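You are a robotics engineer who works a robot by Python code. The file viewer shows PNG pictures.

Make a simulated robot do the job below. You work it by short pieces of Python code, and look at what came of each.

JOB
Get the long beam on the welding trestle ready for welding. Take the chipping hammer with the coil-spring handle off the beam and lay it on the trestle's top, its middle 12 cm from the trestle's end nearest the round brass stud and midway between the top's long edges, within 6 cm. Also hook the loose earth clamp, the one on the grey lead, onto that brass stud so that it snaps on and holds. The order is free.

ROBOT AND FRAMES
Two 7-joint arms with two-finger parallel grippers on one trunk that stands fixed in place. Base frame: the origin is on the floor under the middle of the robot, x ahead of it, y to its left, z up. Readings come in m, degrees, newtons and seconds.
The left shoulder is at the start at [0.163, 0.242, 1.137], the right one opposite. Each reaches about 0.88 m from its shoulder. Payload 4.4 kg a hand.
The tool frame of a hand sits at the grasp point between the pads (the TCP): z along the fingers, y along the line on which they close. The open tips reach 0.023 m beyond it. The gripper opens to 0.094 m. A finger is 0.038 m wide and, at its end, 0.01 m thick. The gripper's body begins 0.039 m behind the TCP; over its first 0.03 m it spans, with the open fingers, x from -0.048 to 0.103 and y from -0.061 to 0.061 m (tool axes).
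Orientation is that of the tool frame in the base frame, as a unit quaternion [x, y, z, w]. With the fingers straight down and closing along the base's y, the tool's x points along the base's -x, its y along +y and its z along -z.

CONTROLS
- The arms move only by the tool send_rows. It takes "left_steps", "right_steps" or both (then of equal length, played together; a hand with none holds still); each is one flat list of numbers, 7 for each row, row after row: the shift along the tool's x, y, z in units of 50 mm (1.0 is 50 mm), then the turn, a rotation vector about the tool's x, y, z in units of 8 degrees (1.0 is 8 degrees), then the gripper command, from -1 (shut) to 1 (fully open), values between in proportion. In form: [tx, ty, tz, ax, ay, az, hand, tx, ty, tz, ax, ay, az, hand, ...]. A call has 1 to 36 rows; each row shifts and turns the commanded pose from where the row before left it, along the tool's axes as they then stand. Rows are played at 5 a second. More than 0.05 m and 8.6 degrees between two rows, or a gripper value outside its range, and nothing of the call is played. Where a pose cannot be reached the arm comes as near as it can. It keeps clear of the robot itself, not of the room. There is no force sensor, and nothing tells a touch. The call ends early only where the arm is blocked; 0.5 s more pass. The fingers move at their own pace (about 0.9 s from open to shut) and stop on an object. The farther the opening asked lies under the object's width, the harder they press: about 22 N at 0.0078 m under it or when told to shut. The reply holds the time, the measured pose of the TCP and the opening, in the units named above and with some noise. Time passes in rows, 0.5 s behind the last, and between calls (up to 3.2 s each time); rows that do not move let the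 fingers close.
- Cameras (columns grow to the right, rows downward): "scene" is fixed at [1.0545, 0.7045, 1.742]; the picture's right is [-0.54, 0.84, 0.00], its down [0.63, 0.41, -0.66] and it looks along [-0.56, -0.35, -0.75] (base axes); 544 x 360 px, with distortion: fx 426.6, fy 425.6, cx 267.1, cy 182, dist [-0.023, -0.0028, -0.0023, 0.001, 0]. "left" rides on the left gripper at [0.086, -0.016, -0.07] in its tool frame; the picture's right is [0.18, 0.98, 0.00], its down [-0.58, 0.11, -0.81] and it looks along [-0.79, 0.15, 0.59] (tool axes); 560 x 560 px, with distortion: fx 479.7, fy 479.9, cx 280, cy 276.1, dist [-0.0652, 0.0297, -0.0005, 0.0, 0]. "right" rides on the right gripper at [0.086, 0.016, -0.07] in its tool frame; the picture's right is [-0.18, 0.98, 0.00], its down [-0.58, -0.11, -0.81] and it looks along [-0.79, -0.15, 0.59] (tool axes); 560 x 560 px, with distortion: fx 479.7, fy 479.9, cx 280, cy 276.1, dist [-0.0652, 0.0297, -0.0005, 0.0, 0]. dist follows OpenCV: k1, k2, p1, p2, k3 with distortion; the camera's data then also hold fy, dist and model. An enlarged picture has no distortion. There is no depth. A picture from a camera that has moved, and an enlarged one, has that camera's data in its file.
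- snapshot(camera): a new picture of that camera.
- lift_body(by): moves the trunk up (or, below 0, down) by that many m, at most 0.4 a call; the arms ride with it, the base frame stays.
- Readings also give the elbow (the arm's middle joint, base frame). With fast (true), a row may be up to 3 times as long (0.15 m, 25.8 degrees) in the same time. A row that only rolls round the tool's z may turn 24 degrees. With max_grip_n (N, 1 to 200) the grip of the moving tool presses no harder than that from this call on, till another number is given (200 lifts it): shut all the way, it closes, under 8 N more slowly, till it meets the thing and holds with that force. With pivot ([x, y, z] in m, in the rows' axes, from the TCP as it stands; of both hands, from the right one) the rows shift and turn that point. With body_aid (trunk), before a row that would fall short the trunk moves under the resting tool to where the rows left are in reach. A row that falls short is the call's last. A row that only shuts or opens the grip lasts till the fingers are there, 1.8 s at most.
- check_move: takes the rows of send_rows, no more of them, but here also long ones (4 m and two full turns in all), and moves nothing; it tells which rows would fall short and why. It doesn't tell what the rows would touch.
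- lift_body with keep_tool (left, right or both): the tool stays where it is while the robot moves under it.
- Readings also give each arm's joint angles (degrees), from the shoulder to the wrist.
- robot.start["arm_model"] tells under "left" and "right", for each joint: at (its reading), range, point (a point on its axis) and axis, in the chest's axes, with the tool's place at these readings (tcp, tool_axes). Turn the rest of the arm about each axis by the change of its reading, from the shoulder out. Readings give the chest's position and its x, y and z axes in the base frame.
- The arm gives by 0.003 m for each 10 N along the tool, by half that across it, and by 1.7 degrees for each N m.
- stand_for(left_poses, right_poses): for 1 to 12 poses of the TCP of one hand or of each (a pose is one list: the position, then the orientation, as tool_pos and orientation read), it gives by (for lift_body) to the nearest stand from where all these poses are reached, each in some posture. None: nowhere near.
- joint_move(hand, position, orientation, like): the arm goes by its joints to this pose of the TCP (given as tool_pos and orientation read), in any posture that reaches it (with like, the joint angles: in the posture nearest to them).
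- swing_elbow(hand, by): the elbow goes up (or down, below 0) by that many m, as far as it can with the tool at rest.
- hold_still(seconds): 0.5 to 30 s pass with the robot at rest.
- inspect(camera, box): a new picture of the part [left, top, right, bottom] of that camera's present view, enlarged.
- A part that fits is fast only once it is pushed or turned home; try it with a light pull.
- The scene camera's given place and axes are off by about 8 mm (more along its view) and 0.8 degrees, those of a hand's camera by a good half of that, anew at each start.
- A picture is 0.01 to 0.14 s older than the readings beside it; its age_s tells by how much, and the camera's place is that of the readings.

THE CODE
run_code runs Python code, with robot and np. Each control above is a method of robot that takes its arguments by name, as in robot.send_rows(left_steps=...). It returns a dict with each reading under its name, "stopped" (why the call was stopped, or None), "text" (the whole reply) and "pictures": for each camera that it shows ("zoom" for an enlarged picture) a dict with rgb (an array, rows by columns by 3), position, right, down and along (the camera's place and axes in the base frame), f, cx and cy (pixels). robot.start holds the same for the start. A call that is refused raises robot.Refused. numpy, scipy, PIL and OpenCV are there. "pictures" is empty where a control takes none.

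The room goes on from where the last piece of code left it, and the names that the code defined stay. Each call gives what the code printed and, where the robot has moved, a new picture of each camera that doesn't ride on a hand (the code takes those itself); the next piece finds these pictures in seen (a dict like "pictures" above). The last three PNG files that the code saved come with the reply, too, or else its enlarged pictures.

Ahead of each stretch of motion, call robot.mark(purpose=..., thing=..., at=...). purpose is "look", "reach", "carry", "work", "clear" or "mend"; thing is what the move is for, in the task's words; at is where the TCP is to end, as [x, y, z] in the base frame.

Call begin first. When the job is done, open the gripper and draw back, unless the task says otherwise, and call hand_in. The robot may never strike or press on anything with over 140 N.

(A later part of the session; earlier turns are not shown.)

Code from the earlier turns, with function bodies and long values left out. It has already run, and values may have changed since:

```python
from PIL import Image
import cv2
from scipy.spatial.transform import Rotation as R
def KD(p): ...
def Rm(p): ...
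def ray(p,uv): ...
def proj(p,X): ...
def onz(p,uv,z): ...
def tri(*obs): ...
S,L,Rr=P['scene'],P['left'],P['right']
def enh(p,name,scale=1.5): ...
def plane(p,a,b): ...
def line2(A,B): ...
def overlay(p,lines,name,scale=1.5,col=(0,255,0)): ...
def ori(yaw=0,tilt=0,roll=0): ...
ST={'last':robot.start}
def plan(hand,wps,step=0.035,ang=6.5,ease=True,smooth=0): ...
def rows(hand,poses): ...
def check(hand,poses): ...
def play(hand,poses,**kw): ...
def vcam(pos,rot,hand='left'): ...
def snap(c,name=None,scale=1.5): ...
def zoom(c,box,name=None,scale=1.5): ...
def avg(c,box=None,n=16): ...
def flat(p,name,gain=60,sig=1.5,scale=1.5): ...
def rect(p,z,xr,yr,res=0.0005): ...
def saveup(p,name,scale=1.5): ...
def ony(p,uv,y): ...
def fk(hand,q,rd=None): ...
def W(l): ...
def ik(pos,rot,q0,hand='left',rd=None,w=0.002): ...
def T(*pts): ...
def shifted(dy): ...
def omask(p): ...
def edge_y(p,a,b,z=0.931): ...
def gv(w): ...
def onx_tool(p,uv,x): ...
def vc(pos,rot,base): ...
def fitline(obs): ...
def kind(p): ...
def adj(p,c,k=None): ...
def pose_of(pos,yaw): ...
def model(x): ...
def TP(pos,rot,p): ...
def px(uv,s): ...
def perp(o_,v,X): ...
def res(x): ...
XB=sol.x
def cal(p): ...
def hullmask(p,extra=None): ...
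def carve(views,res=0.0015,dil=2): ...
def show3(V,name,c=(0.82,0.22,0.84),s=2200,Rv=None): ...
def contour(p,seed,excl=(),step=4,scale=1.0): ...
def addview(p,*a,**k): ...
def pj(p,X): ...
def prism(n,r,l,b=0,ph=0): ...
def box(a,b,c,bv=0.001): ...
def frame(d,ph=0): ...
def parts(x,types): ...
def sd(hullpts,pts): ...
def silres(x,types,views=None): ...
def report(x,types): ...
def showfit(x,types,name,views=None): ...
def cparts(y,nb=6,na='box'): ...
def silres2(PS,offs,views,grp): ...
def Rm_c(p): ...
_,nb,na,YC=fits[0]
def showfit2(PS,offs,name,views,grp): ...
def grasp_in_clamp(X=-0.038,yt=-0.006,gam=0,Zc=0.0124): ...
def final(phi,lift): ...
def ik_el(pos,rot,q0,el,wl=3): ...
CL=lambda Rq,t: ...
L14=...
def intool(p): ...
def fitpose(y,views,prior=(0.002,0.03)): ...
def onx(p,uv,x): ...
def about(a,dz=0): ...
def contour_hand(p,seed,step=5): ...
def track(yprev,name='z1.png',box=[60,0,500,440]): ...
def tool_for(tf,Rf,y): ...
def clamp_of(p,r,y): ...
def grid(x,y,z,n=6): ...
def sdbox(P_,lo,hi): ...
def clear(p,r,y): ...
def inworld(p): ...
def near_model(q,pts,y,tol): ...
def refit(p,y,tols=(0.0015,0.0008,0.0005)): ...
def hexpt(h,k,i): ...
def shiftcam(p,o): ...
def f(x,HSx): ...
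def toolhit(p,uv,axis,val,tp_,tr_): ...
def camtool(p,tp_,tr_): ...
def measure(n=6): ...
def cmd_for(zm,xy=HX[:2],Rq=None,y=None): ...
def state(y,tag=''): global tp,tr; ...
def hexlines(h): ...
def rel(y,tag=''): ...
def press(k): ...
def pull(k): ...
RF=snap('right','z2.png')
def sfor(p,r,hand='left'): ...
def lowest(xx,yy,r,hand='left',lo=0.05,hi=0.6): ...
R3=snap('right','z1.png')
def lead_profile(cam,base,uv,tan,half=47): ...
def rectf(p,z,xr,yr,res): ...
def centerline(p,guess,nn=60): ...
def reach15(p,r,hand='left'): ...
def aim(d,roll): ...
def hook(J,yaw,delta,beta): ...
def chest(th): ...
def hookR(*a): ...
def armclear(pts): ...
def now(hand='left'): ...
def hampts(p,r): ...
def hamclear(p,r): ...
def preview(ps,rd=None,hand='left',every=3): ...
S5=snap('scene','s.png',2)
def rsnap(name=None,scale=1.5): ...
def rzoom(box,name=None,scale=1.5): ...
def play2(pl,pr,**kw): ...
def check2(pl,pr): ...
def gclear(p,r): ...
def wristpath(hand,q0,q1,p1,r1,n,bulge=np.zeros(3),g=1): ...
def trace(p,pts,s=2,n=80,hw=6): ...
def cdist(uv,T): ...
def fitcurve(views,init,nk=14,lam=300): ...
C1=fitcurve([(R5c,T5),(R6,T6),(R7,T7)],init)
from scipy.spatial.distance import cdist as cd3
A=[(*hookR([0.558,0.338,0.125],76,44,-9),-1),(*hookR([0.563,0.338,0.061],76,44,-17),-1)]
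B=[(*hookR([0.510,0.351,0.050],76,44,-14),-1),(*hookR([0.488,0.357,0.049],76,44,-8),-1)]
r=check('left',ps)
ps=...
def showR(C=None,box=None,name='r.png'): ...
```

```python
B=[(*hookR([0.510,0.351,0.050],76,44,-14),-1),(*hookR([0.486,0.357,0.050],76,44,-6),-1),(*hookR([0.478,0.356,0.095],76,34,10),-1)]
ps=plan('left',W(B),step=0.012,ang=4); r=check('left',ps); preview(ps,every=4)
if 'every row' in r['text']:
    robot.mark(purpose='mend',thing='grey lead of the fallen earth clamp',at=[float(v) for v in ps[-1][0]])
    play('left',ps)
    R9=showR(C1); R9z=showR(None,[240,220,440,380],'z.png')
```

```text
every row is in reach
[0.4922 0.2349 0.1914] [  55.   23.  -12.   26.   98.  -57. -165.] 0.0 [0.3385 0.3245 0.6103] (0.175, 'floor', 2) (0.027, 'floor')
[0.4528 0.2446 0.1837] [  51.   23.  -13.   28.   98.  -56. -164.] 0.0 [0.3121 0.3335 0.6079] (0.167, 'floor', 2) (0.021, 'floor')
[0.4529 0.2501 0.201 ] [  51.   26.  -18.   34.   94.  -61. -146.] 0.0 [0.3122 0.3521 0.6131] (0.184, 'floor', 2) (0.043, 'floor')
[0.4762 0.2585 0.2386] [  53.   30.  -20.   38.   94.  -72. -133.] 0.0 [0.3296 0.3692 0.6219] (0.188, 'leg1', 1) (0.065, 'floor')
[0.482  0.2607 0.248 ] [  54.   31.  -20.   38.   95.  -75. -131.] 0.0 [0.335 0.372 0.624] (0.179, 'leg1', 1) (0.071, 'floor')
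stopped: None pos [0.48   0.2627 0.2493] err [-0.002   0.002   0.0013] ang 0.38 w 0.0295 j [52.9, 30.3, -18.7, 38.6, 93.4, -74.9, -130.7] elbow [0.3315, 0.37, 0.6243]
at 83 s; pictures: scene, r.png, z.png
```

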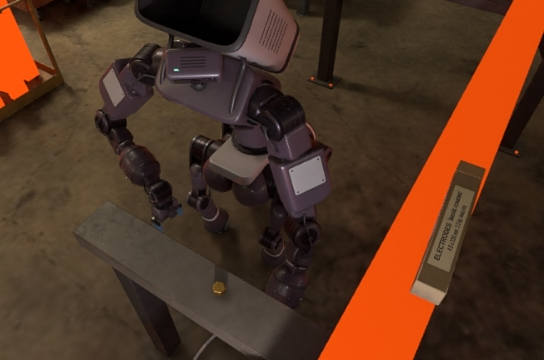

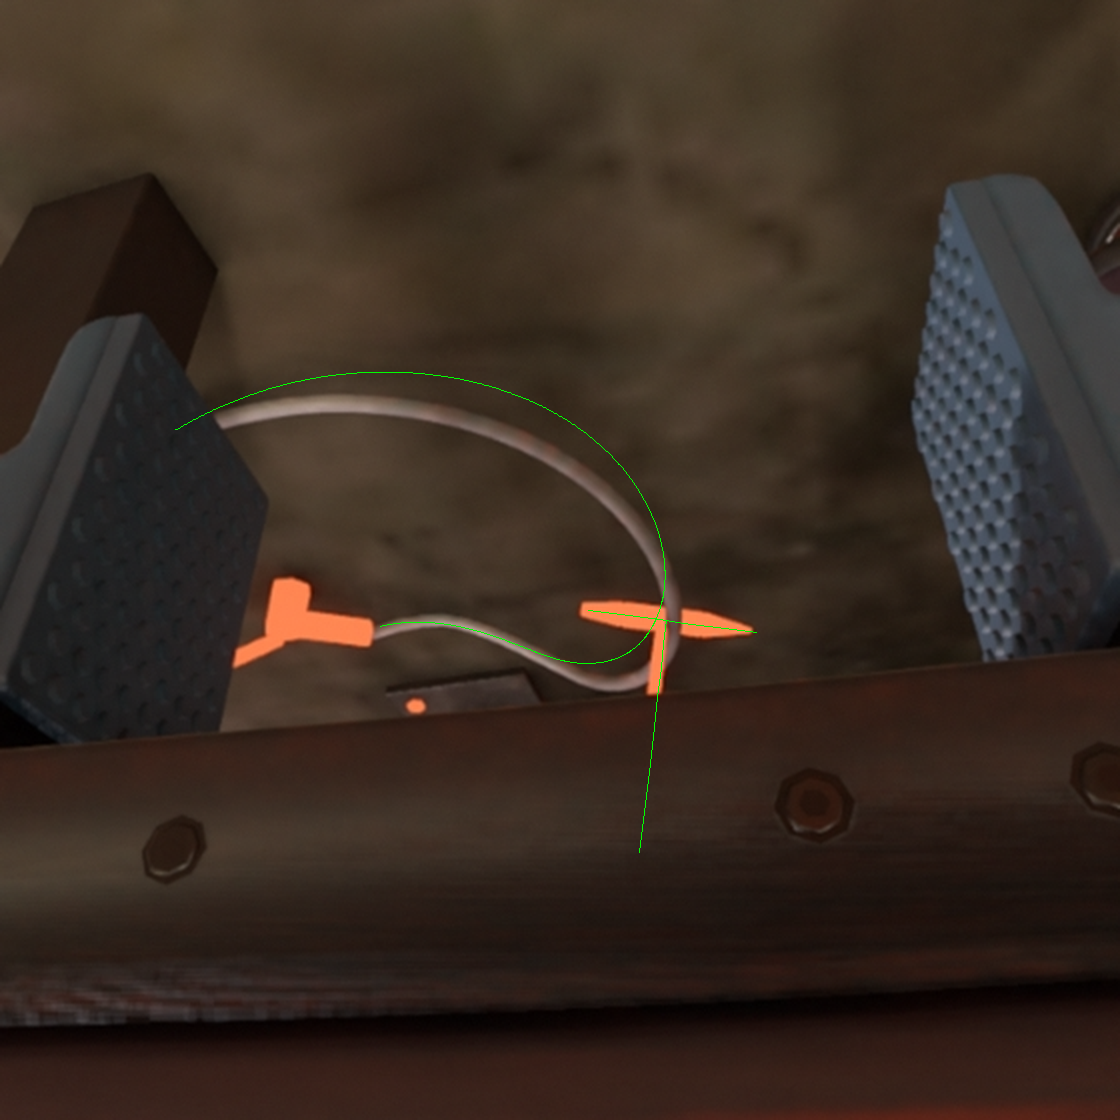

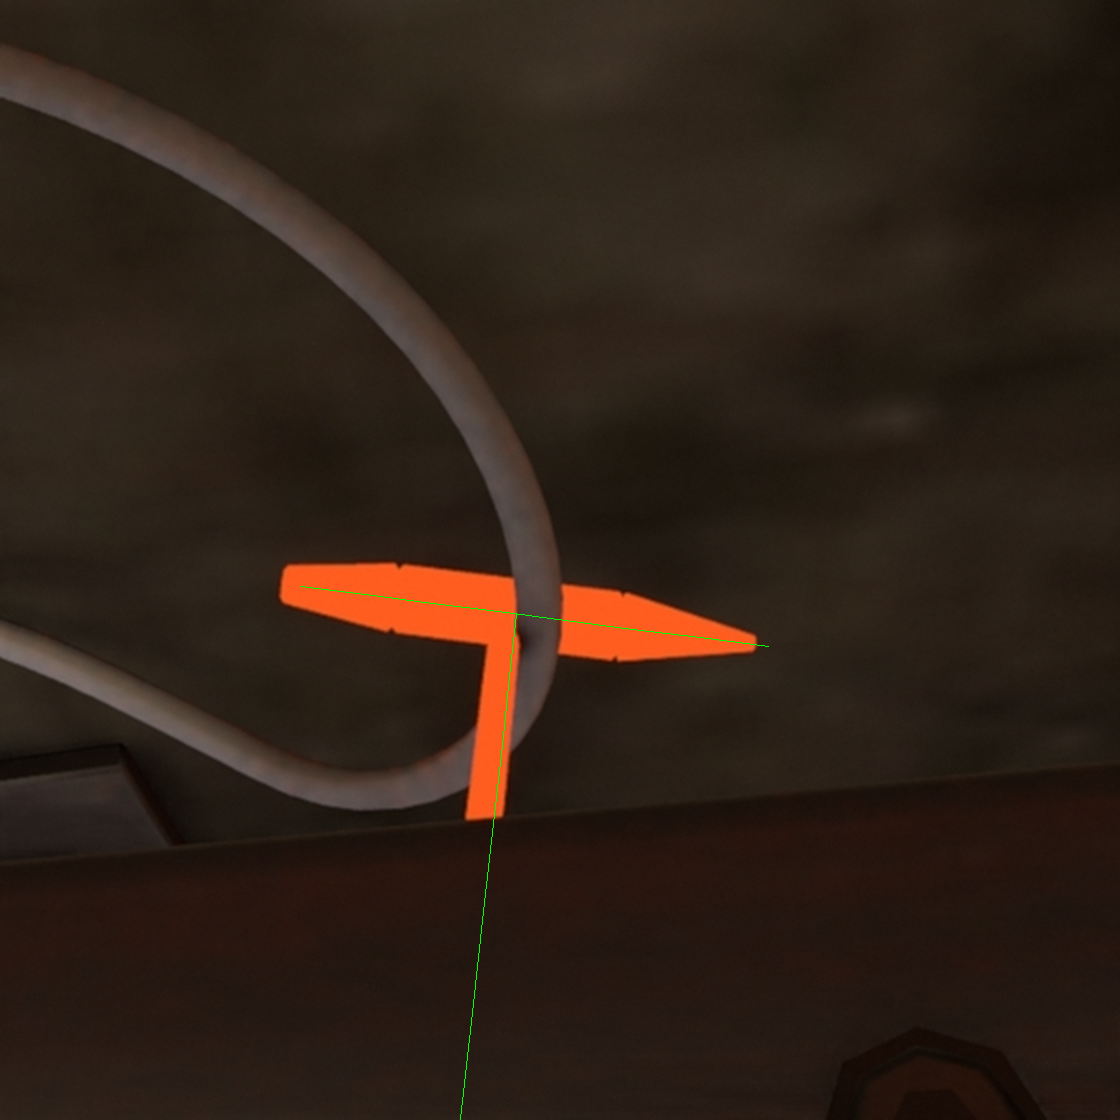

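```python
A=[(*hookR([0.485,0.335,0.20],76,20,12),-1),(*hookR([0.50,0.27,0.33],72,10,12),-1)]
ps=plan('left',W(A),step=0.014,ang=3,smooth=3); preview(ps,every=3)
pr=plan('right',W([([0.47,0.03,0.40],ori(80,22),1)]),step=0.0105); preview(pr,hand='right',every=6); print(len(ps),len(pr))
check2(ps,pr)
```

```text
[0.4829 0.2612 0.2523] [  53.   31.  -19.   39.   94.  -76. -130.] 0.0 [0.3311 0.3735 0.6238] (0.178, 'leg1', 1) (0.074, 'floor')
[0.4902 0.2658 0.287 ] [  50.   33.  -17.   48.   96.  -80. -125.] 0.0 [0.3143 0.396  0.6302] (0.165, 'leg1', 1) (0.103, 'floor')
[0.4984 0.2709 0.3259] [  47.   36.  -15.   56.  100.  -84. -120.] 0.0 [0.301  0.4157 0.638 ] (0.151, 'leg1', 1) (0.136, 'floor')
[0.5061 0.2722 0.3647] [  45.   38.  -13.   63.  104.  -87. -115.] 0.0 [0.2902 0.4306 0.6451] (0.142, 'leg1', 1) (0.17, 'floor')
[0.5129 0.2669 0.4032] [  43.   40.  -12.   70.  107.  -89. -110.] 0.0 [0.2814 0.443  0.6519] (0.141, 'leg1', 1) (0.206, 'floor')
[0.519  0.2566 0.4415] [  41.   41.  -10.   77.  110.  -90. -104.] 0.0 [0.2751 0.4518 0.6572] (0.146, 'leg1', 1) (0.204, 'leg0')
[0.5251 0.2461 0.4798] [ 41.  42.  -9.  84. 113. -90. -99.] 0.0 [0.2719 0.4584 0.6616] (0.152, 'leg1', 1) (0.195, 'leg0')
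[0.5291 0.2391 0.5053] [ 40.  42.  -8.  87. 115. -90. -96.] 0.0 [0.2711 0.4619 0.6641] (0.156, 'leg1', 1) (0.184, 'top')
[ 0.421  -0.1557  0.3992] [ 50.  49. -59. 114.  20. -75. -11.] 0.0 [ 0.3212 -0.4695  0.6753] (0.203, 'leg0', 1) 
[ 0.4359 -0.0993  0.3995] [ 52.  43. -58. 111.  21. -72. -11.] 0.0 [ 0.3274 -0.4362  0.6536] (0.176, 'leg0', 2) 
[ 0.4516 -0.0396  0.3997] [ 54.  37. -58. 107.  21. -68. -10.] 0.0 [ 0.3339 -0.3977  0.6343] (0.152, 'leg0', 2) 
[0.4674 0.0201 0.4   ] [ 57.  31. -57. 102.  21. -63. -10.] 0.0 [ 0.3402 -0.3563  0.6194] (0.137, 'leg0', 1) 
[0.47 0.03 0.4 ] [ 57.  29. -57. 101.  21. -62. -10.] 0.0 [ 0.3412 -0.3492  0.6173] (0.134, 'leg0', 2) 
22 21
every row is in reach
at 83 s; pictures: scene
```

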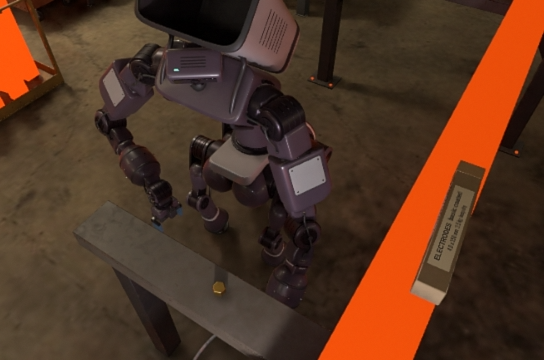

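```python
robot.mark(purpose='mend',thing='grey lead of the fallen earth clamp',at=[float(v) for v in ps[-1][0]])
play2(ps[:12],pr[:12])
R10=showR(None); L10=zoom('left',[100,0,500,400],'l.png',1)
```

```text
left stopped: None pos [0.5093 0.2705 0.3908] err [-0.0014  0.001   0.0004] ang 0.65 w 0.0295 j [43.2, 39.5, -12.7, 67.8, 106.8, -87.2, -111.5] elbow [0.2829, 0.4408, 0.6546]
right stopped: None pos [ 0.4483 -0.0515  0.3996] err [-0.0007 -0.0019 -0.0001] ang 0.51 w 0.0939 j [53.4, 37.9, -57.4, 107.7, 20.2, -69.3, -10.3] elbow [0.3272, -0.4059, 0.639]
at 86 s; pictures: scene, r.png, l.png
```

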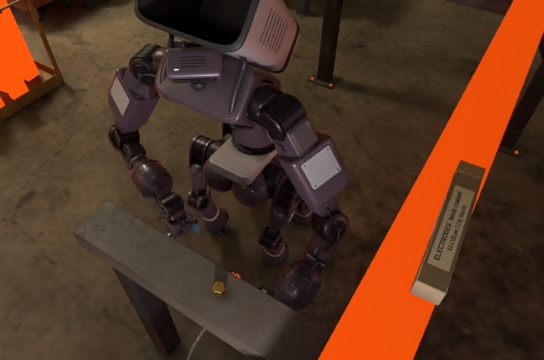

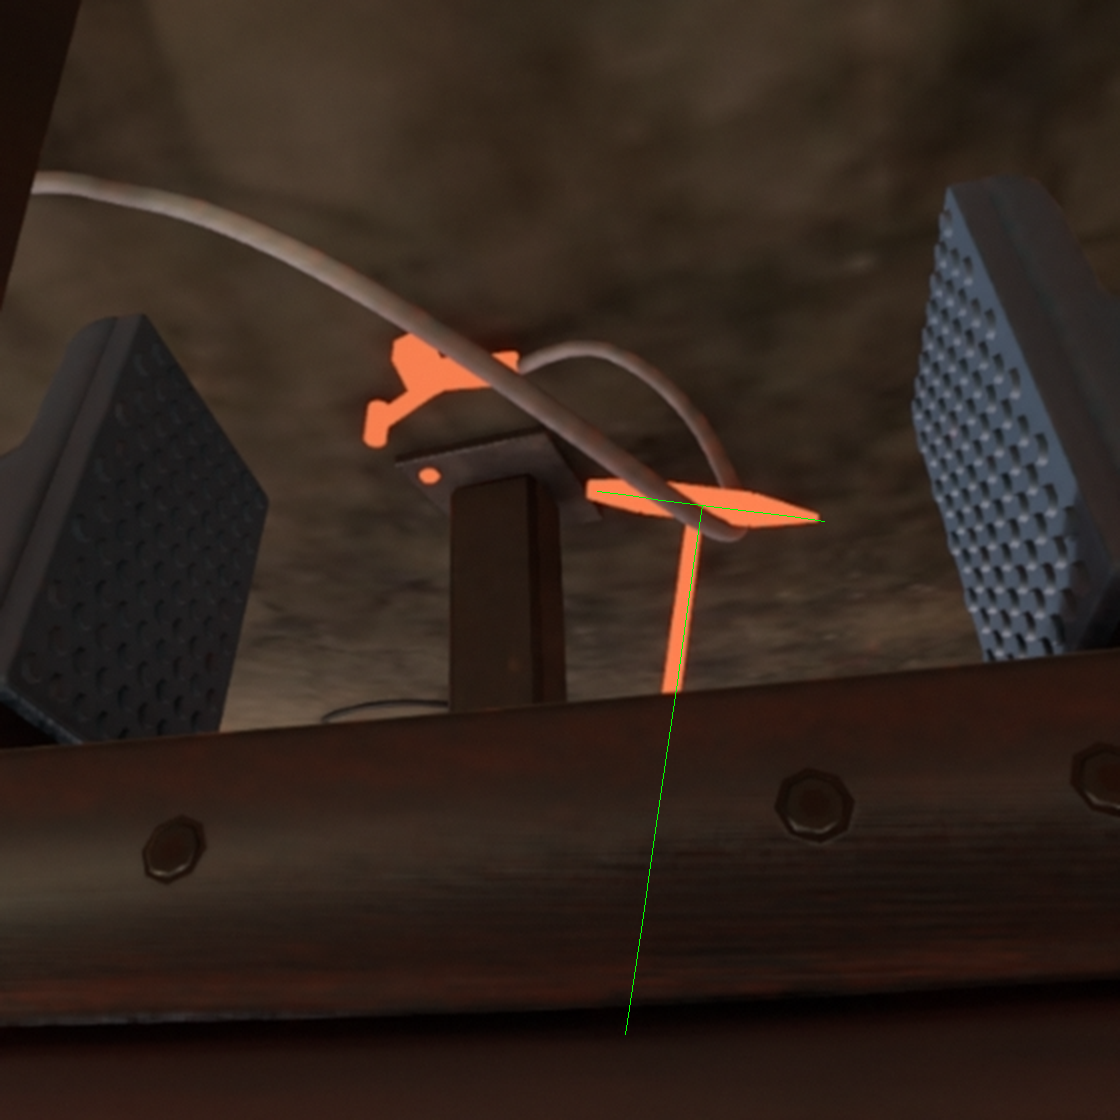

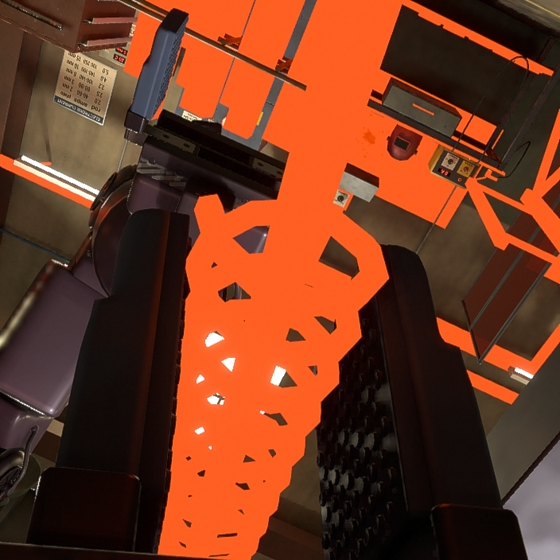

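```python
pics={k:v for k,v in globals().items() if isinstance(v,dict) and 'rgb' in v and 'along' in v}
for k,v in pics.items(): print(k,np.round(v['position'],2),np.round(v['along'],2),round(v['f']),np.asarray(v['rgb']).shape[:2])
```

```text
p [0.58 0.34 0.94] [0.34 0.89 0.31] 2197 (560, 560)
S [1.05 0.7  1.74] [-0.56 -0.36 -0.75] 427 (360, 544)
L [0.37 0.43 1.24] [ 0.79  0.15 -0.59] 480 (560, 560)
Rr [0.37 0.08 1.31] [ 0.79 -0.15 -0.59] 480 (560, 560)
L2 [0.5  0.49 1.18] [ 0.75  0.51 -0.42] 480 (560, 560)
A1 [0.5  0.49 1.18] [ 0.75  0.51 -0.42] 653 (560, 560)
A2 [1.05 0.7  1.74] [-0.56 -0.36 -0.75] 1998 (358, 544)
L3 [0.58 0.34 0.94] [0.34 0.89 0.31] 480 (560, 560)
L4 [0.51 0.67 1.04] [ 0.77  0.23 -0.59] 480 (560, 560)
L5 [0.52 0.21 0.86] [ 0.08 -1.   -0.03] 480 (560, 560)
C0 [ 0.09 -0.02 -0.07] [-0.79  0.15  0.59] 480 (560, 560)
L6 [0.5  0.33 0.44] [-0.09 -0.98  0.19] 480 (560, 560)
L7 [0.44 0.66 1.08] [ 0.78  0.22 -0.59] 480 (560, 560)
c7 [0.44 0.66 1.08] [ 0.78  0.22 -0.59] 480 (560, 560)
L8 [0.44 0.66 1.03] [ 0.78  0.22 -0.59] 480 (560, 560)
L9 [0.44 0.66 1.03] [ 0.78  0.22 -0.59] 480 (560, 560)
Za [0.44 0.66 1.03] [ 0.78  0.22 -0.59] 1664 (560, 560)
Zb [0.44 0.66 1.04] [ 0.77  0.22 -0.59] 1664 (560, 560)
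L10 [0.5  0.37 0.34] [ 0.06 -0.85  0.52] 654 (560, 560)
L11 [0.6  0.16 1.07] [ 0.58  0.56 -0.59] 480 (560, 560)
c1 [0.59 0.16 1.06] [ 0.58  0.55 -0.6 ] 1178 (560, 560)
c11 [0.59 0.16 1.06] [ 0.58  0.55 -0.6 ] 480 (560, 560)
R2 [0.37 0.08 1.31] [ 0.79 -0.15 -0.59] 480 (560, 560)
CR0 [ 0.09  0.02 -0.07] [-0.79 -0.15  0.59] 480 (560, 560)
s4 [1.03 0.71 1.72] [-0.55 -0.37 -0.75] 1998 (358, 544)
r1 [0.37 0.08 1.31] [ 0.79 -0.15 -0.59] 1739 (560, 560)
L12 [ 0.75 -0.09  0.91] [-0.2   0.78 -0.59] 480 (560, 560)
c12 [ 0.75 -0.1   0.9 ] [-0.19  0.78 -0.6 ] 480 (560, 560)
L13 [0.77 0.   0.95] [ 0.17  0.89 -0.42] 480 (560, 560)
L14 [0.73 0.21 0.94] [ 0.47 -0.47 -0.75] 480 (560, 560)
CT [ 0.09 -0.02 -0.07] [-0.79  0.14  0.6 ] 480 (560, 560)
L15 [0.74 0.22 0.93] [ 0.46 -0.48 -0.75] 480 (560, 560)
c8 [ 0.09 -0.02 -0.07] [-0.79  0.14  0.6 ] 2205 (560, 560)
L16 [0.65 0.43 0.86] [ 0.25 -0.96  0.13] 480 (560, 560)
s26 [1.03 0.71 1.72] [-0.55 -0.37 -0.75] 2902 (358, 544)
c10 [0.65 0.43 0.86] [ 0.26 -0.96  0.12] 1508 (560, 560)
c11w [0.65 0.43 0.86] [ 0.26 -0.96  0.12] 567 (560, 560)
s26s [1.04 0.71 1.72] [-0.55 -0.37 -0.75] 2902 (358, 544)
s25s [1.04 0.71 1.72] [-0.55 -0.37 -0.75] 1507 (358, 544)
a_ [ 0.81  0.56 -0.38] [-0.56 -0.79  0.25] 1767 (358, 544)
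L17 [0.65 0.43 0.85] [ 0.23 -0.96  0.16] 480 (560, 560)
s27 [1.04 0.71 1.72] [-0.55 -0.37 -0.75] 2902 (358, 544)
L18 [0.65 0.43 0.85] [ 0.23 -0.96  0.17] 480 (560, 560)
L19 [0.65 0.43 0.85] [ 0.23 -0.96  0.16] 480 (560, 560)
L20 [0.65 0.43 0.85] [ 0.22 -0.96  0.17] 480 (560, 560)
LF [0.58 0.44 0.94] [ 0.23 -0.96  0.17] 480 (560, 560)
SF [1.05 0.7  1.74] [-0.56 -0.36 -0.75] 427 (360, 544)
RF [0.37 0.08 1.31] [ 0.79 -0.15 -0.59] 480 (560, 560)
f3 [1.03 0.71 1.72] [-0.55 -0.37 -0.75] 1534 (358, 544)
sf [1.03 0.71 1.72] [-0.55 -0.37 -0.75] 427 (360, 544)
rf [0.37 0.08 1.31] [ 0.79 -0.15 -0.59] 480 (560, 560)
vv [0.45 0.05 1.32] [ 0.19  0.19 -0.96] 480 (560, 560)
R3 [0.45 0.05 1.32] [ 0.19  0.19 -0.96] 480 (560, 560)
r3 [0.44 0.05 1.32] [ 0.19  0.19 -0.96] 480 (560, 560)
g2 [0.44 0.05 1.32] [ 0.19  0.19 -0.96] 2822 (560, 560)
GA [0.44 0.05 1.32] [ 0.19  0.19 -0.96] 1336 (560, 560)
GA2 [0.44 0.05 1.32] [ 0.19  0.19 -0.96] 2059 (560, 560)
R4 [ 0.44 -0.18  1.27] [ 0.23  0.37 -0.9 ] 480 (560, 560)
GB_ [ 0.43 -0.18  1.27] [ 0.22  0.36 -0.91] 1335 (560, 560)
GB2 [ 0.43 -0.18  1.27] [ 0.22  0.36 -0.91] 1335 (560, 560)
f1 [1.04 0.71 1.72] [-0.55 -0.37 -0.75] 939 (358, 544)
L21 [0.69 0.07 0.91] [ 0.3  -0.75 -0.59] 480 (560, 560)
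ZH0 [0.69 0.07 0.91] [ 0.3  -0.75 -0.59] 654 (560, 560)
ZH1 [0.52 0.21 0.86] [ 0.08 -1.   -0.03] 654 (560, 560)
S5 [1.05 0.7  1.74] [-0.56 -0.36 -0.75] 427 (360, 544)
R5 [ 0.44 -0.18  1.27] [ 0.23  0.37 -0.9 ] 480 (560, 560)
R5c [ 0.44 -0.18  1.27] [ 0.23  0.37 -0.9 ] 480 (560, 560)
R6 [ 0.4  -0.24  0.62] [ 0.21  0.78 -0.59] 480 (560, 560)
R7 [ 0.39 -0.24  0.47] [ 0.21  0.78 -0.59] 480 (560, 560)
R8 [ 0.39 -0.24  0.47] [ 0.21  0.78 -0.59] 480 (560, 560)
R8z [ 0.39 -0.24  0.47] [ 0.21  0.78 -0.59] 1335 (560, 560)
R9 [ 0.39 -0.24  0.47] [ 0.21  0.78 -0.59] 480 (560, 560)
R9z [ 0.39 -0.24  0.47] [ 0.21  0.78 -0.59] 1332 (560, 560)
R10 [ 0.42 -0.15  0.45] [ 0.28  0.87 -0.4 ] 480 (560, 560)
at 86 s; pictures: none, as the robot has not moved
```

```python
def bright(p,g=0.6): return (255*(np.asarray(p['rgb']).astype(float)/255)**g).astype(np.uint8)
Image.fromarray(np.vstack([np.hstack([bright(pics[k]) for k in row]) for row in(('Rr','RF'),('L','L14'))])).resize((1500,1500),Image.LANCZOS).save('a.png')
Image.fromarray(np.vstack([np.hstack([bright(pics[k]) for k in row]) for row in(('L11','L15'),('R3','L21'))])).resize((1500,1500),Image.LANCZOS).save('b.png')
```

```text
at 86 s; pictures: a.png, b.png
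```

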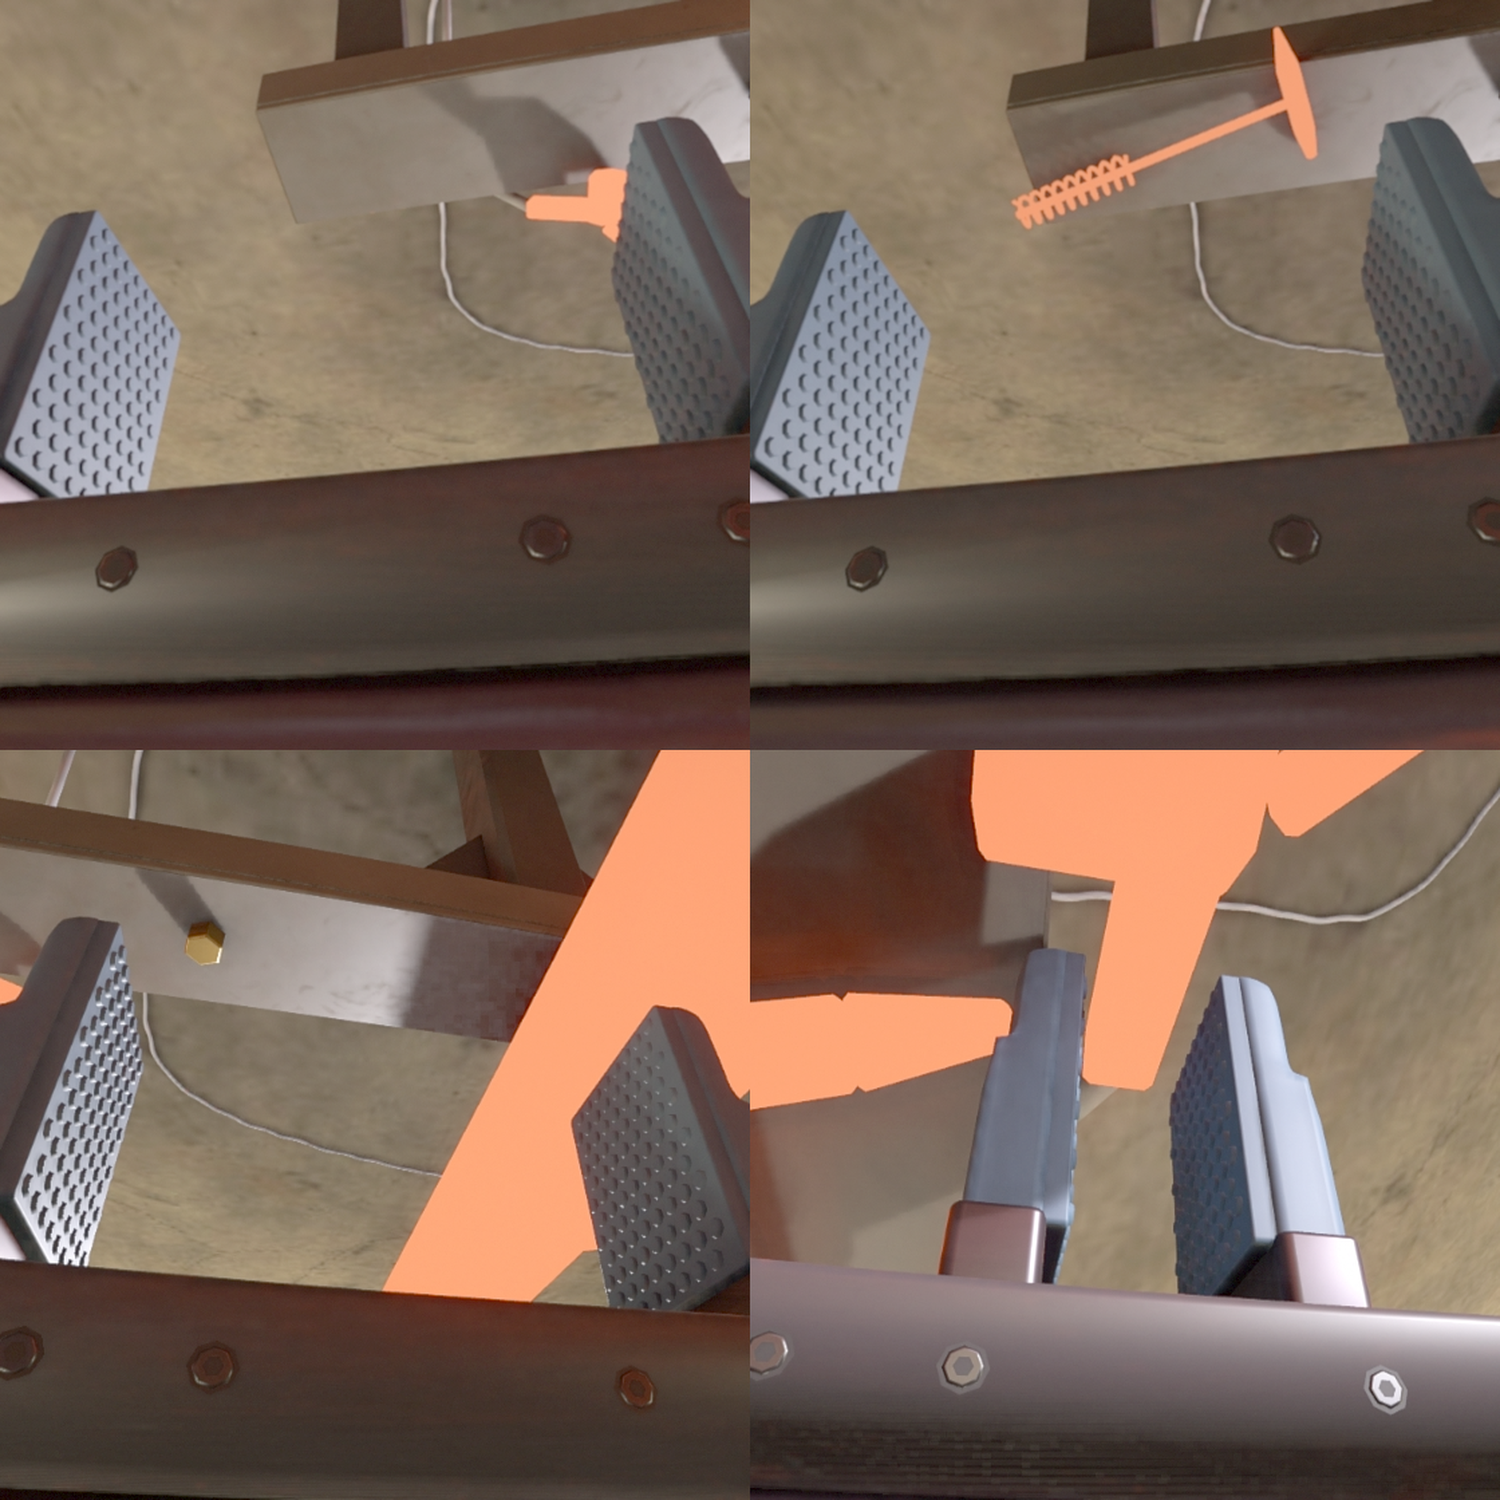

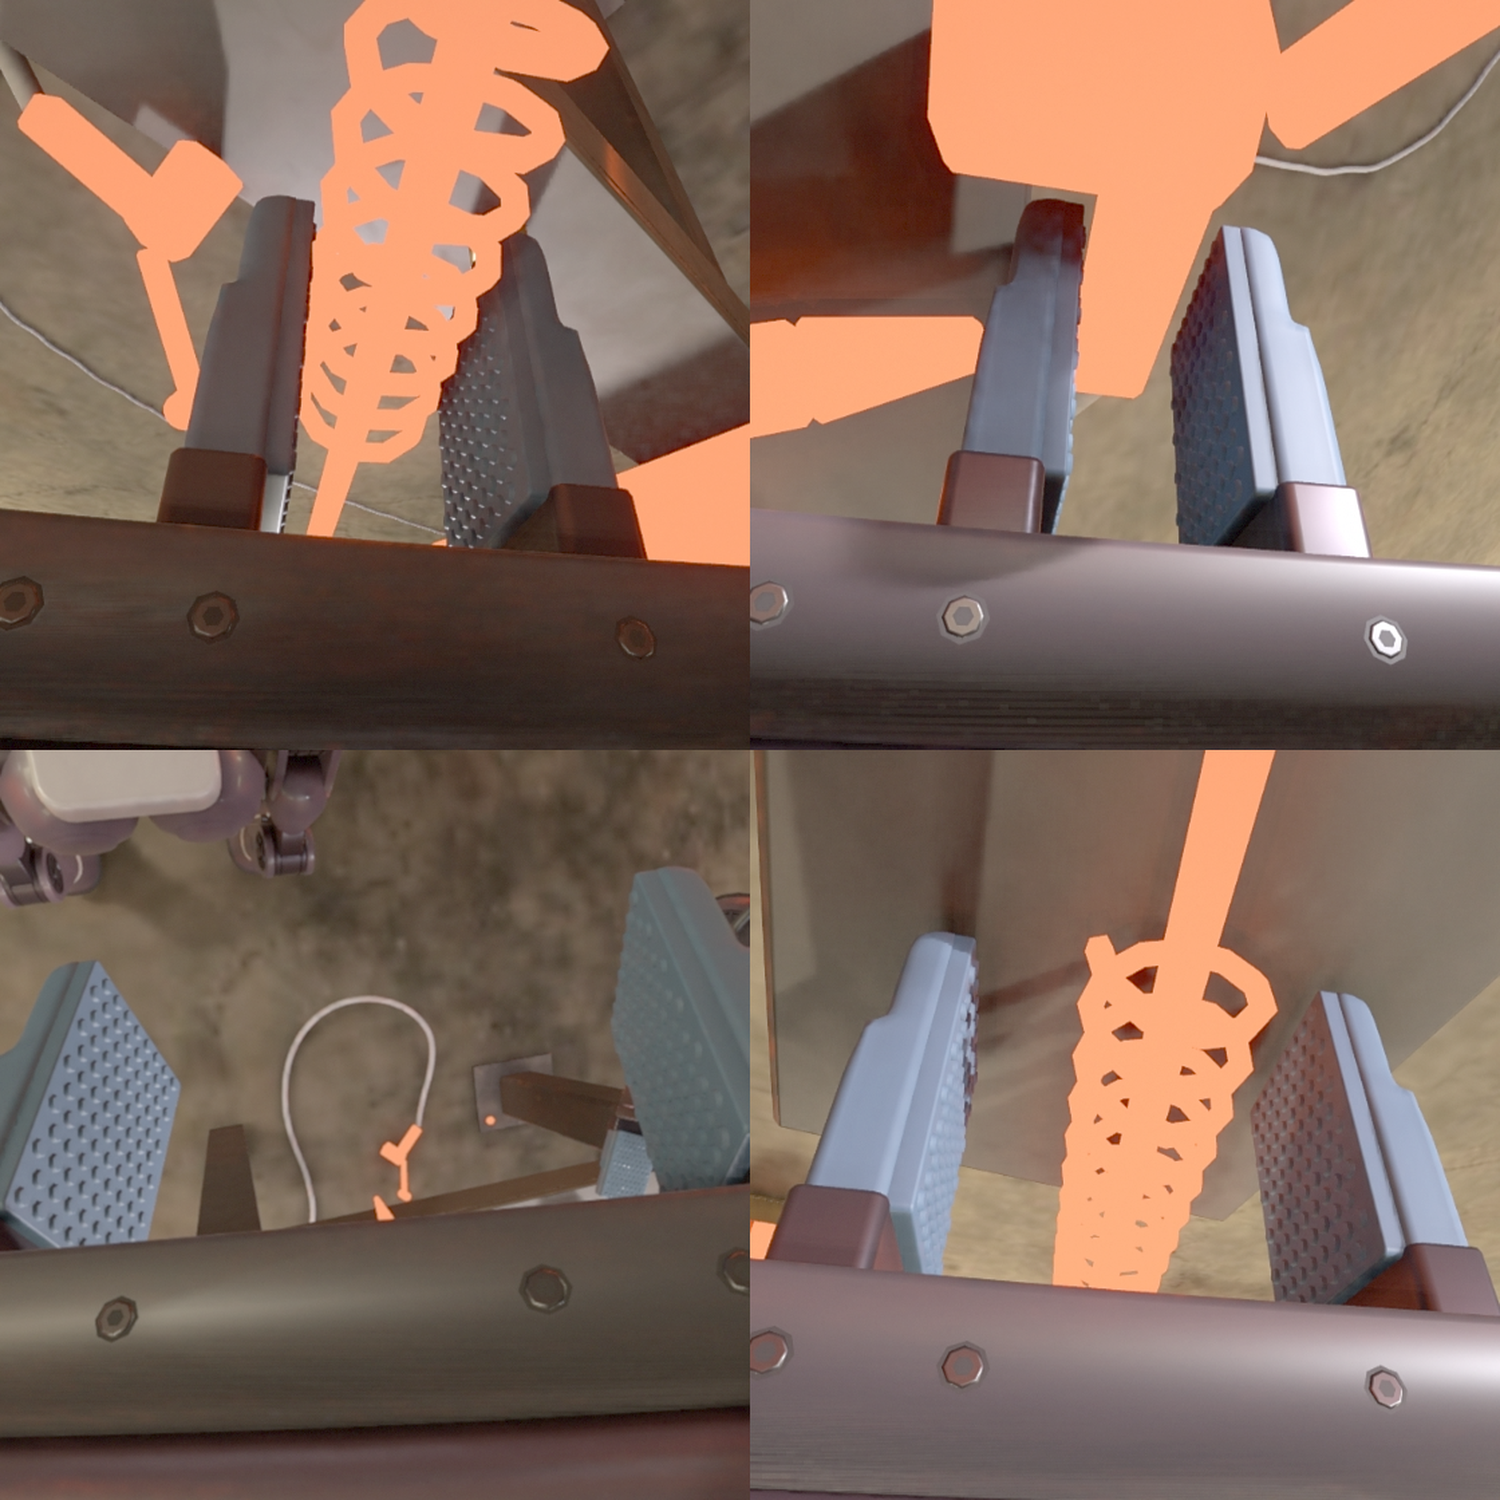

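```python
def floormap(p,x0=0.4,x1=1.7,y0=-0.1,y1=0.7,res=0.002,z=0.007):
    xs=np.arange(x0,x1,res); ys=np.arange(y1,y0,-res); X,Y=np.meshgrid(xs,ys); P_=np.c_[X.ravel(),Y.ravel(),np.full(X.size,z)]
    Xc=(P_-p['position'])@Rm(p).T; uv=proj(p,P_).reshape(*X.shape,2).astype(np.float32); bad=(Xc[:,2]<0.05)|(np.abs(Xc[:,:2]).max(1)>Xc[:,2]*0.9); uv[bad.reshape(X.shape)]=-10
    im=cv2.remap(bright(p),uv[...,0],uv[...,1],cv2.INTER_CUBIC)
    for gx in np.arange(0.5,x1,0.1): cv2.line(im,(int((gx-x0)/res),0),(int((gx-x0)/res),8),(0,255,0)); cv2.putText(im,'%.1f'%gx,(int((gx-x0)/res)-10,20),0,0.35,(0,255,0))
    for gy in np.arange(0,y1,0.1): cv2.line(im,(0,int((y1-gy)/res)),(8,int((y1-gy)/res)),(0,255,0)); cv2.putText(im,'%.1f'%gy,(10,int((y1-gy)/res)+4),0,0.35,(0,255,0))
    return im
Sn=snap('scene')
ims=[floormap(adj(Rr,XB,'right')),floormap(adj(RF,XB,'right')),floormap(adj(L,XB,'left')),floormap(adj(R3,XB,'right')),floormap(cal(S)),floormap(cal(S5)),floormap(cal(Sn)),floormap(adj(L14,XB,'left'))]
Image.fromarray(np.vstack([np.hstack(ims[i:i+2]) for i in range(0,8,2)])).save('a.png')
```

```text
at 86 s; pictures: a.png
```

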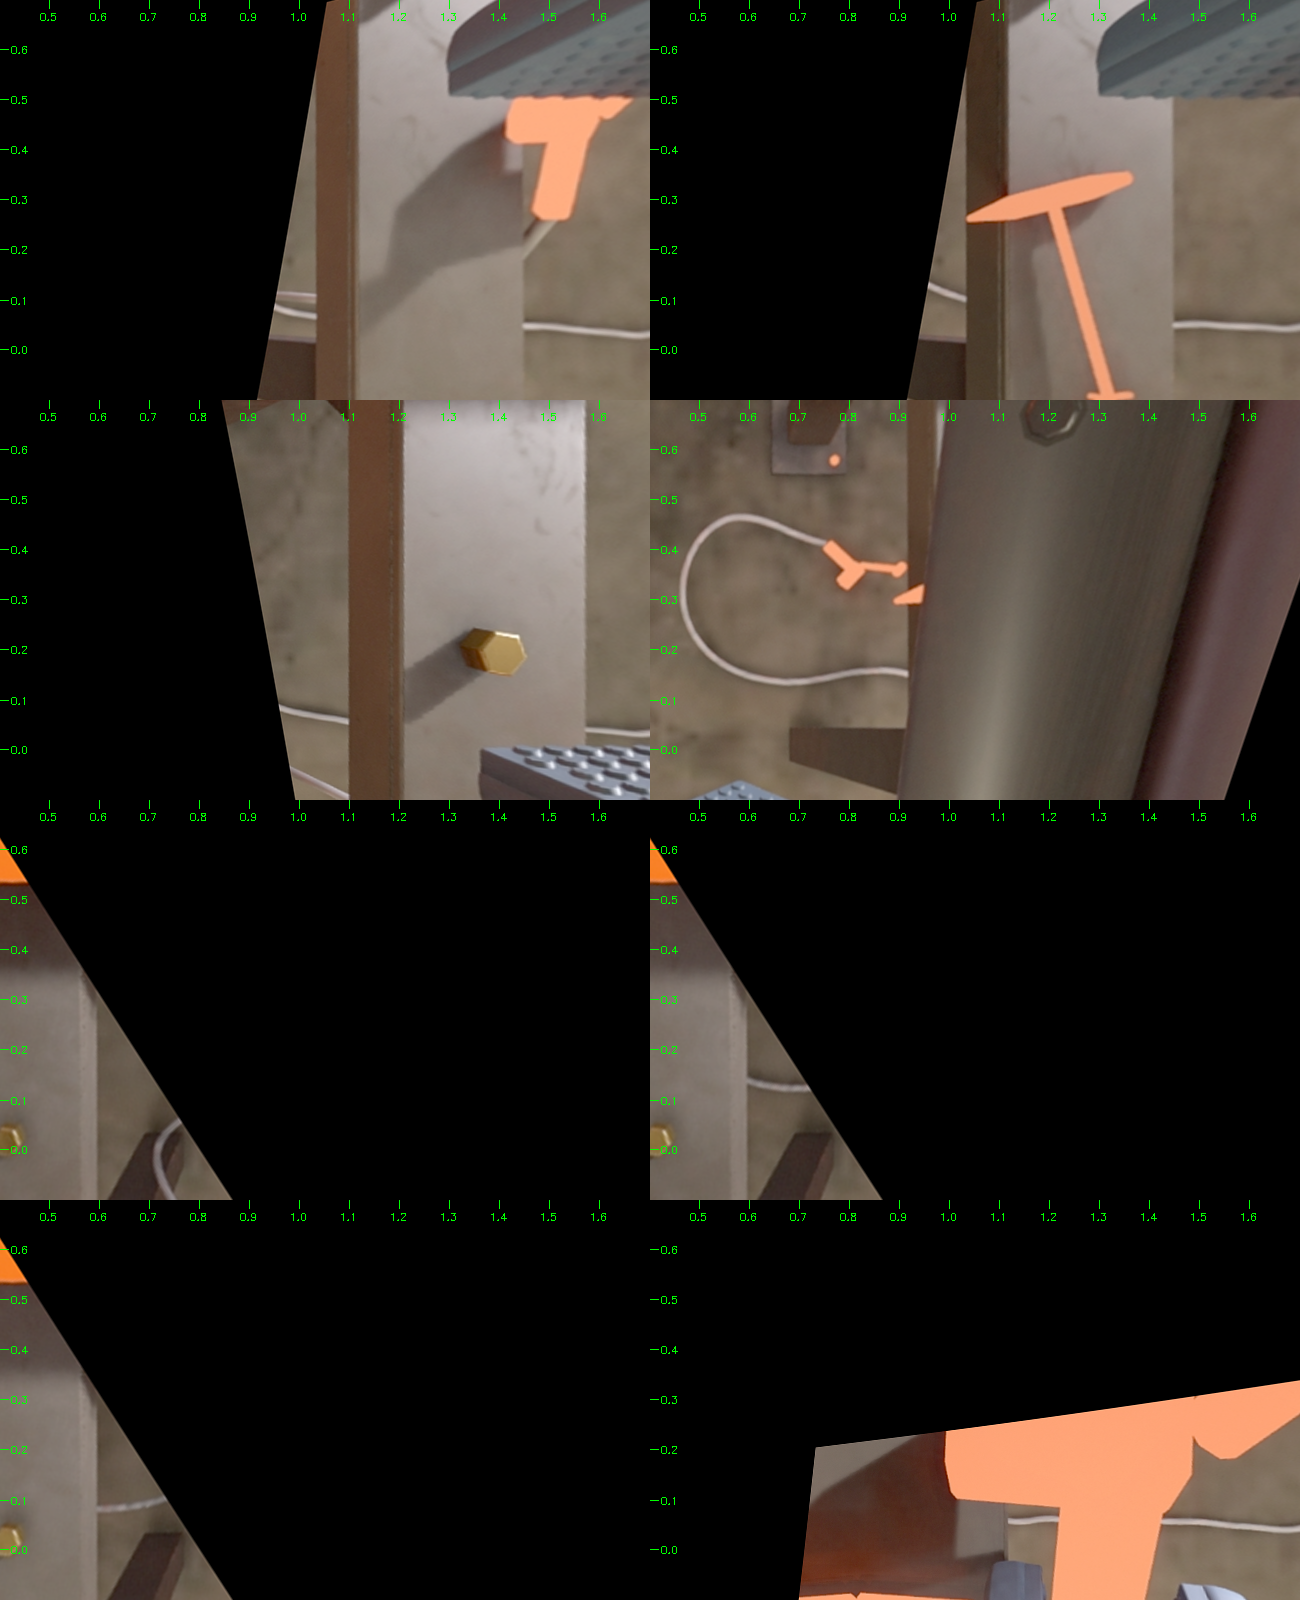

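```python
A=[(*hookR([0.51,0.29,0.32],76,12,11),-1),(*hookR([0.52,0.25,0.41],78,8,9),-1)]
ps=plan('left',W(A),step=0.013,ang=3,smooth=3); preview(ps,every=5)
pr=plan('right',W([([0.45,-0.035,0.38],ori(78,22),1)]),step=0.004,ang=0.8); print(len(ps),len(pr))
check2(ps,pr); print(gclear(*ps[-1][:2]))
robot.mark(purpose='mend',thing='grey lead of the fallen earth clamp',at=[float(v) for v in ps[-1][0]])
play2(ps,pr); now('left')
R11=showR(None); L11b=zoom('left',[100,0,500,400],'l.png',1)
```

```text
[0.5117 0.2689 0.3945] [  43.   40.  -13.   68.  107.  -88. -111.] 0.0 [0.2849 0.4427 0.6528] (0.14, 'leg1', 1) (0.198, 'floor')
[0.526  0.2615 0.4521] [  41.   42.  -10.   79.  111.  -88. -104.] 0.0 [0.2738 0.4587 0.6626] (0.139, 'leg1', 1) (0.204, 'leg0')
[0.5377 0.2503 0.5137] [ 39.  43.  -6.  89. 116. -87. -96.] 0.0 [0.2648 0.4711 0.6714] (0.143, 'leg1', 1) (0.172, 'top')
[0.5435 0.2337 0.5753] [ 37.  44.  -3.  99. 119. -84. -89.] 0.0 [0.2557 0.4797 0.678 ] (0.108, 'top', 1) (0.121, 'top')
[0.5446 0.2303 0.5876] [ 37.  45.  -2. 101. 120. -83. -87.] 0.0 [0.2547 0.481  0.679 ] (0.098, 'top', 1) (0.113, 'top')
18 15
every row is in reach
(0.119, 'top')
left stopped: None pos [0.5438 0.2302 0.589 ] err [-0.0008 -0.0001  0.0014] ang 0.71 w 0.0295 j [36.3, 45.1, -2.7, 101.6, 119.8, -82.0, -87.6] elbow [0.2524, 0.483, 0.6833]
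right stopped: None pos [ 0.4503 -0.0362  0.3794] err [ 0.0003 -0.0012 -0.0006] ang 0.25 w 0.0939 j [50.6, 36.6, -55.5, 103.3, 20.0, -56.1, -10.2] elbow [0.309, -0.4003, 0.6339]
left arm clearance (0.098, 'top', 1) wrist [0.5793 0.3861 0.6108] shoulder [0.2548 0.244  0.9702]
at 91 s; pictures: scene, r.png, l.png
```

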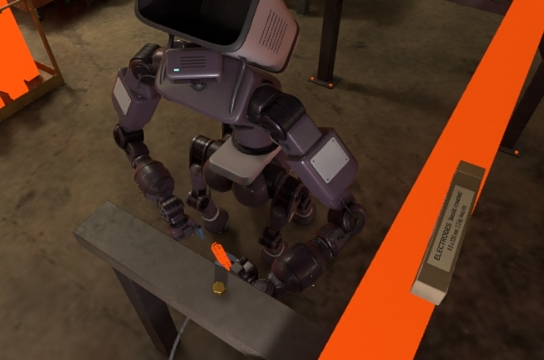

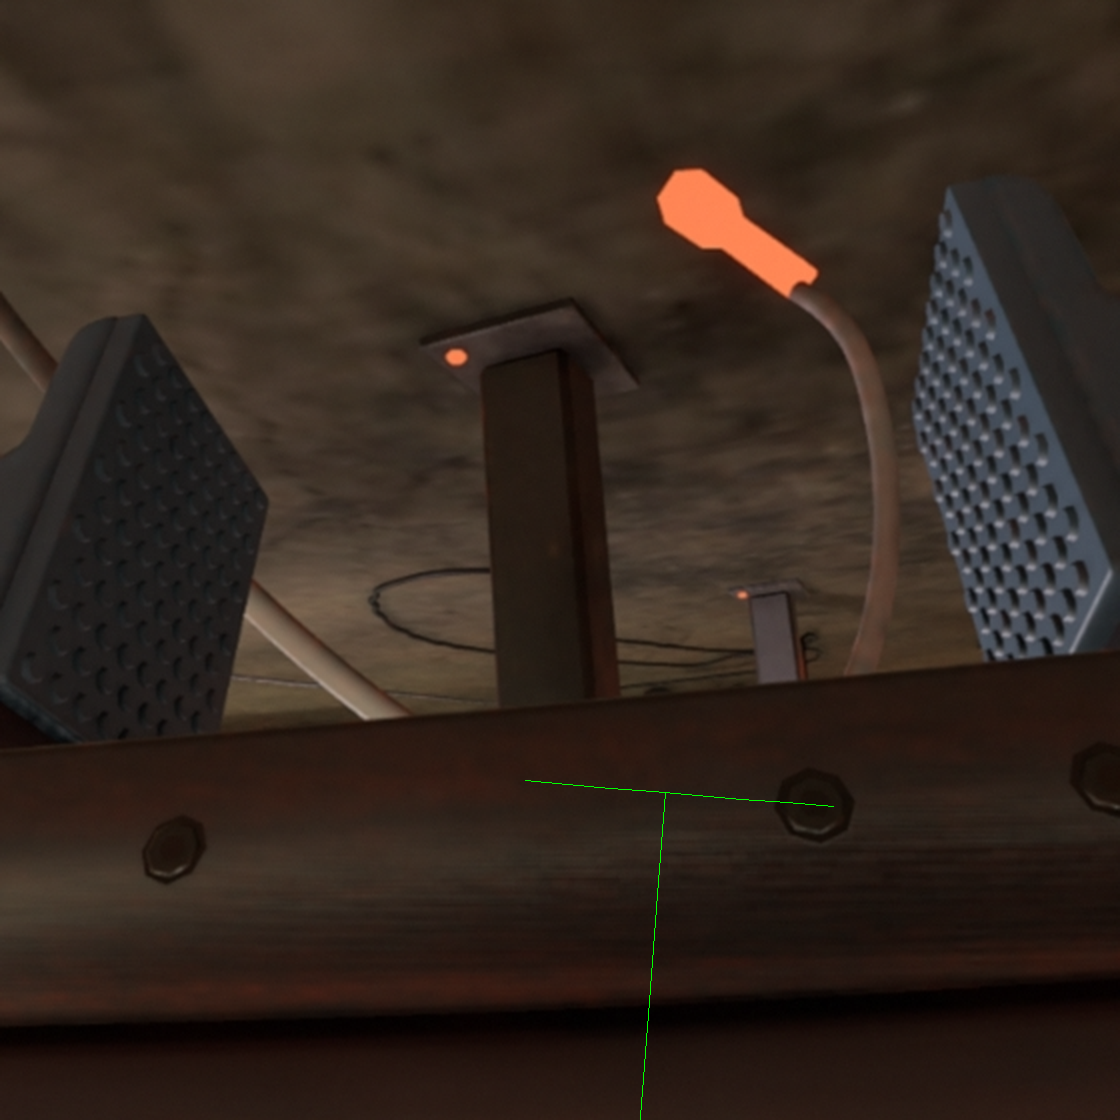

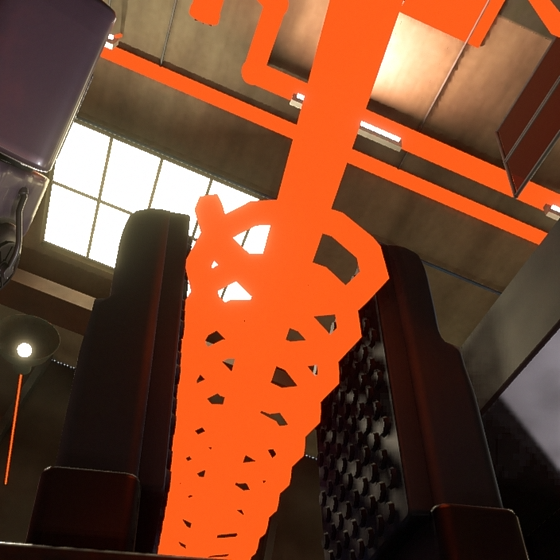

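```python
Z1=rzoom([300,60,460,220],'z.png',2); Z2=rzoom([300,130,520,350],'z2.png',2)
print(YC[6:])
```

```text
[ 0.0169  0.045   0.5158  0.0018  0.0124  0.0191  0.0178 -0.0748  0.
  0.0002  0.0276  0.6458  0.0735  0.016   0.0073  0.0604 -0.0003  0.0719
  0.009   0.0348 -0.0003 -0.0003 -0.0003  0.0015 -0.0002  0.0008  0.0008
  0.0002  0.0004  0.0001 -0.0008]
at 93 s; pictures: z.png, z2.png
```

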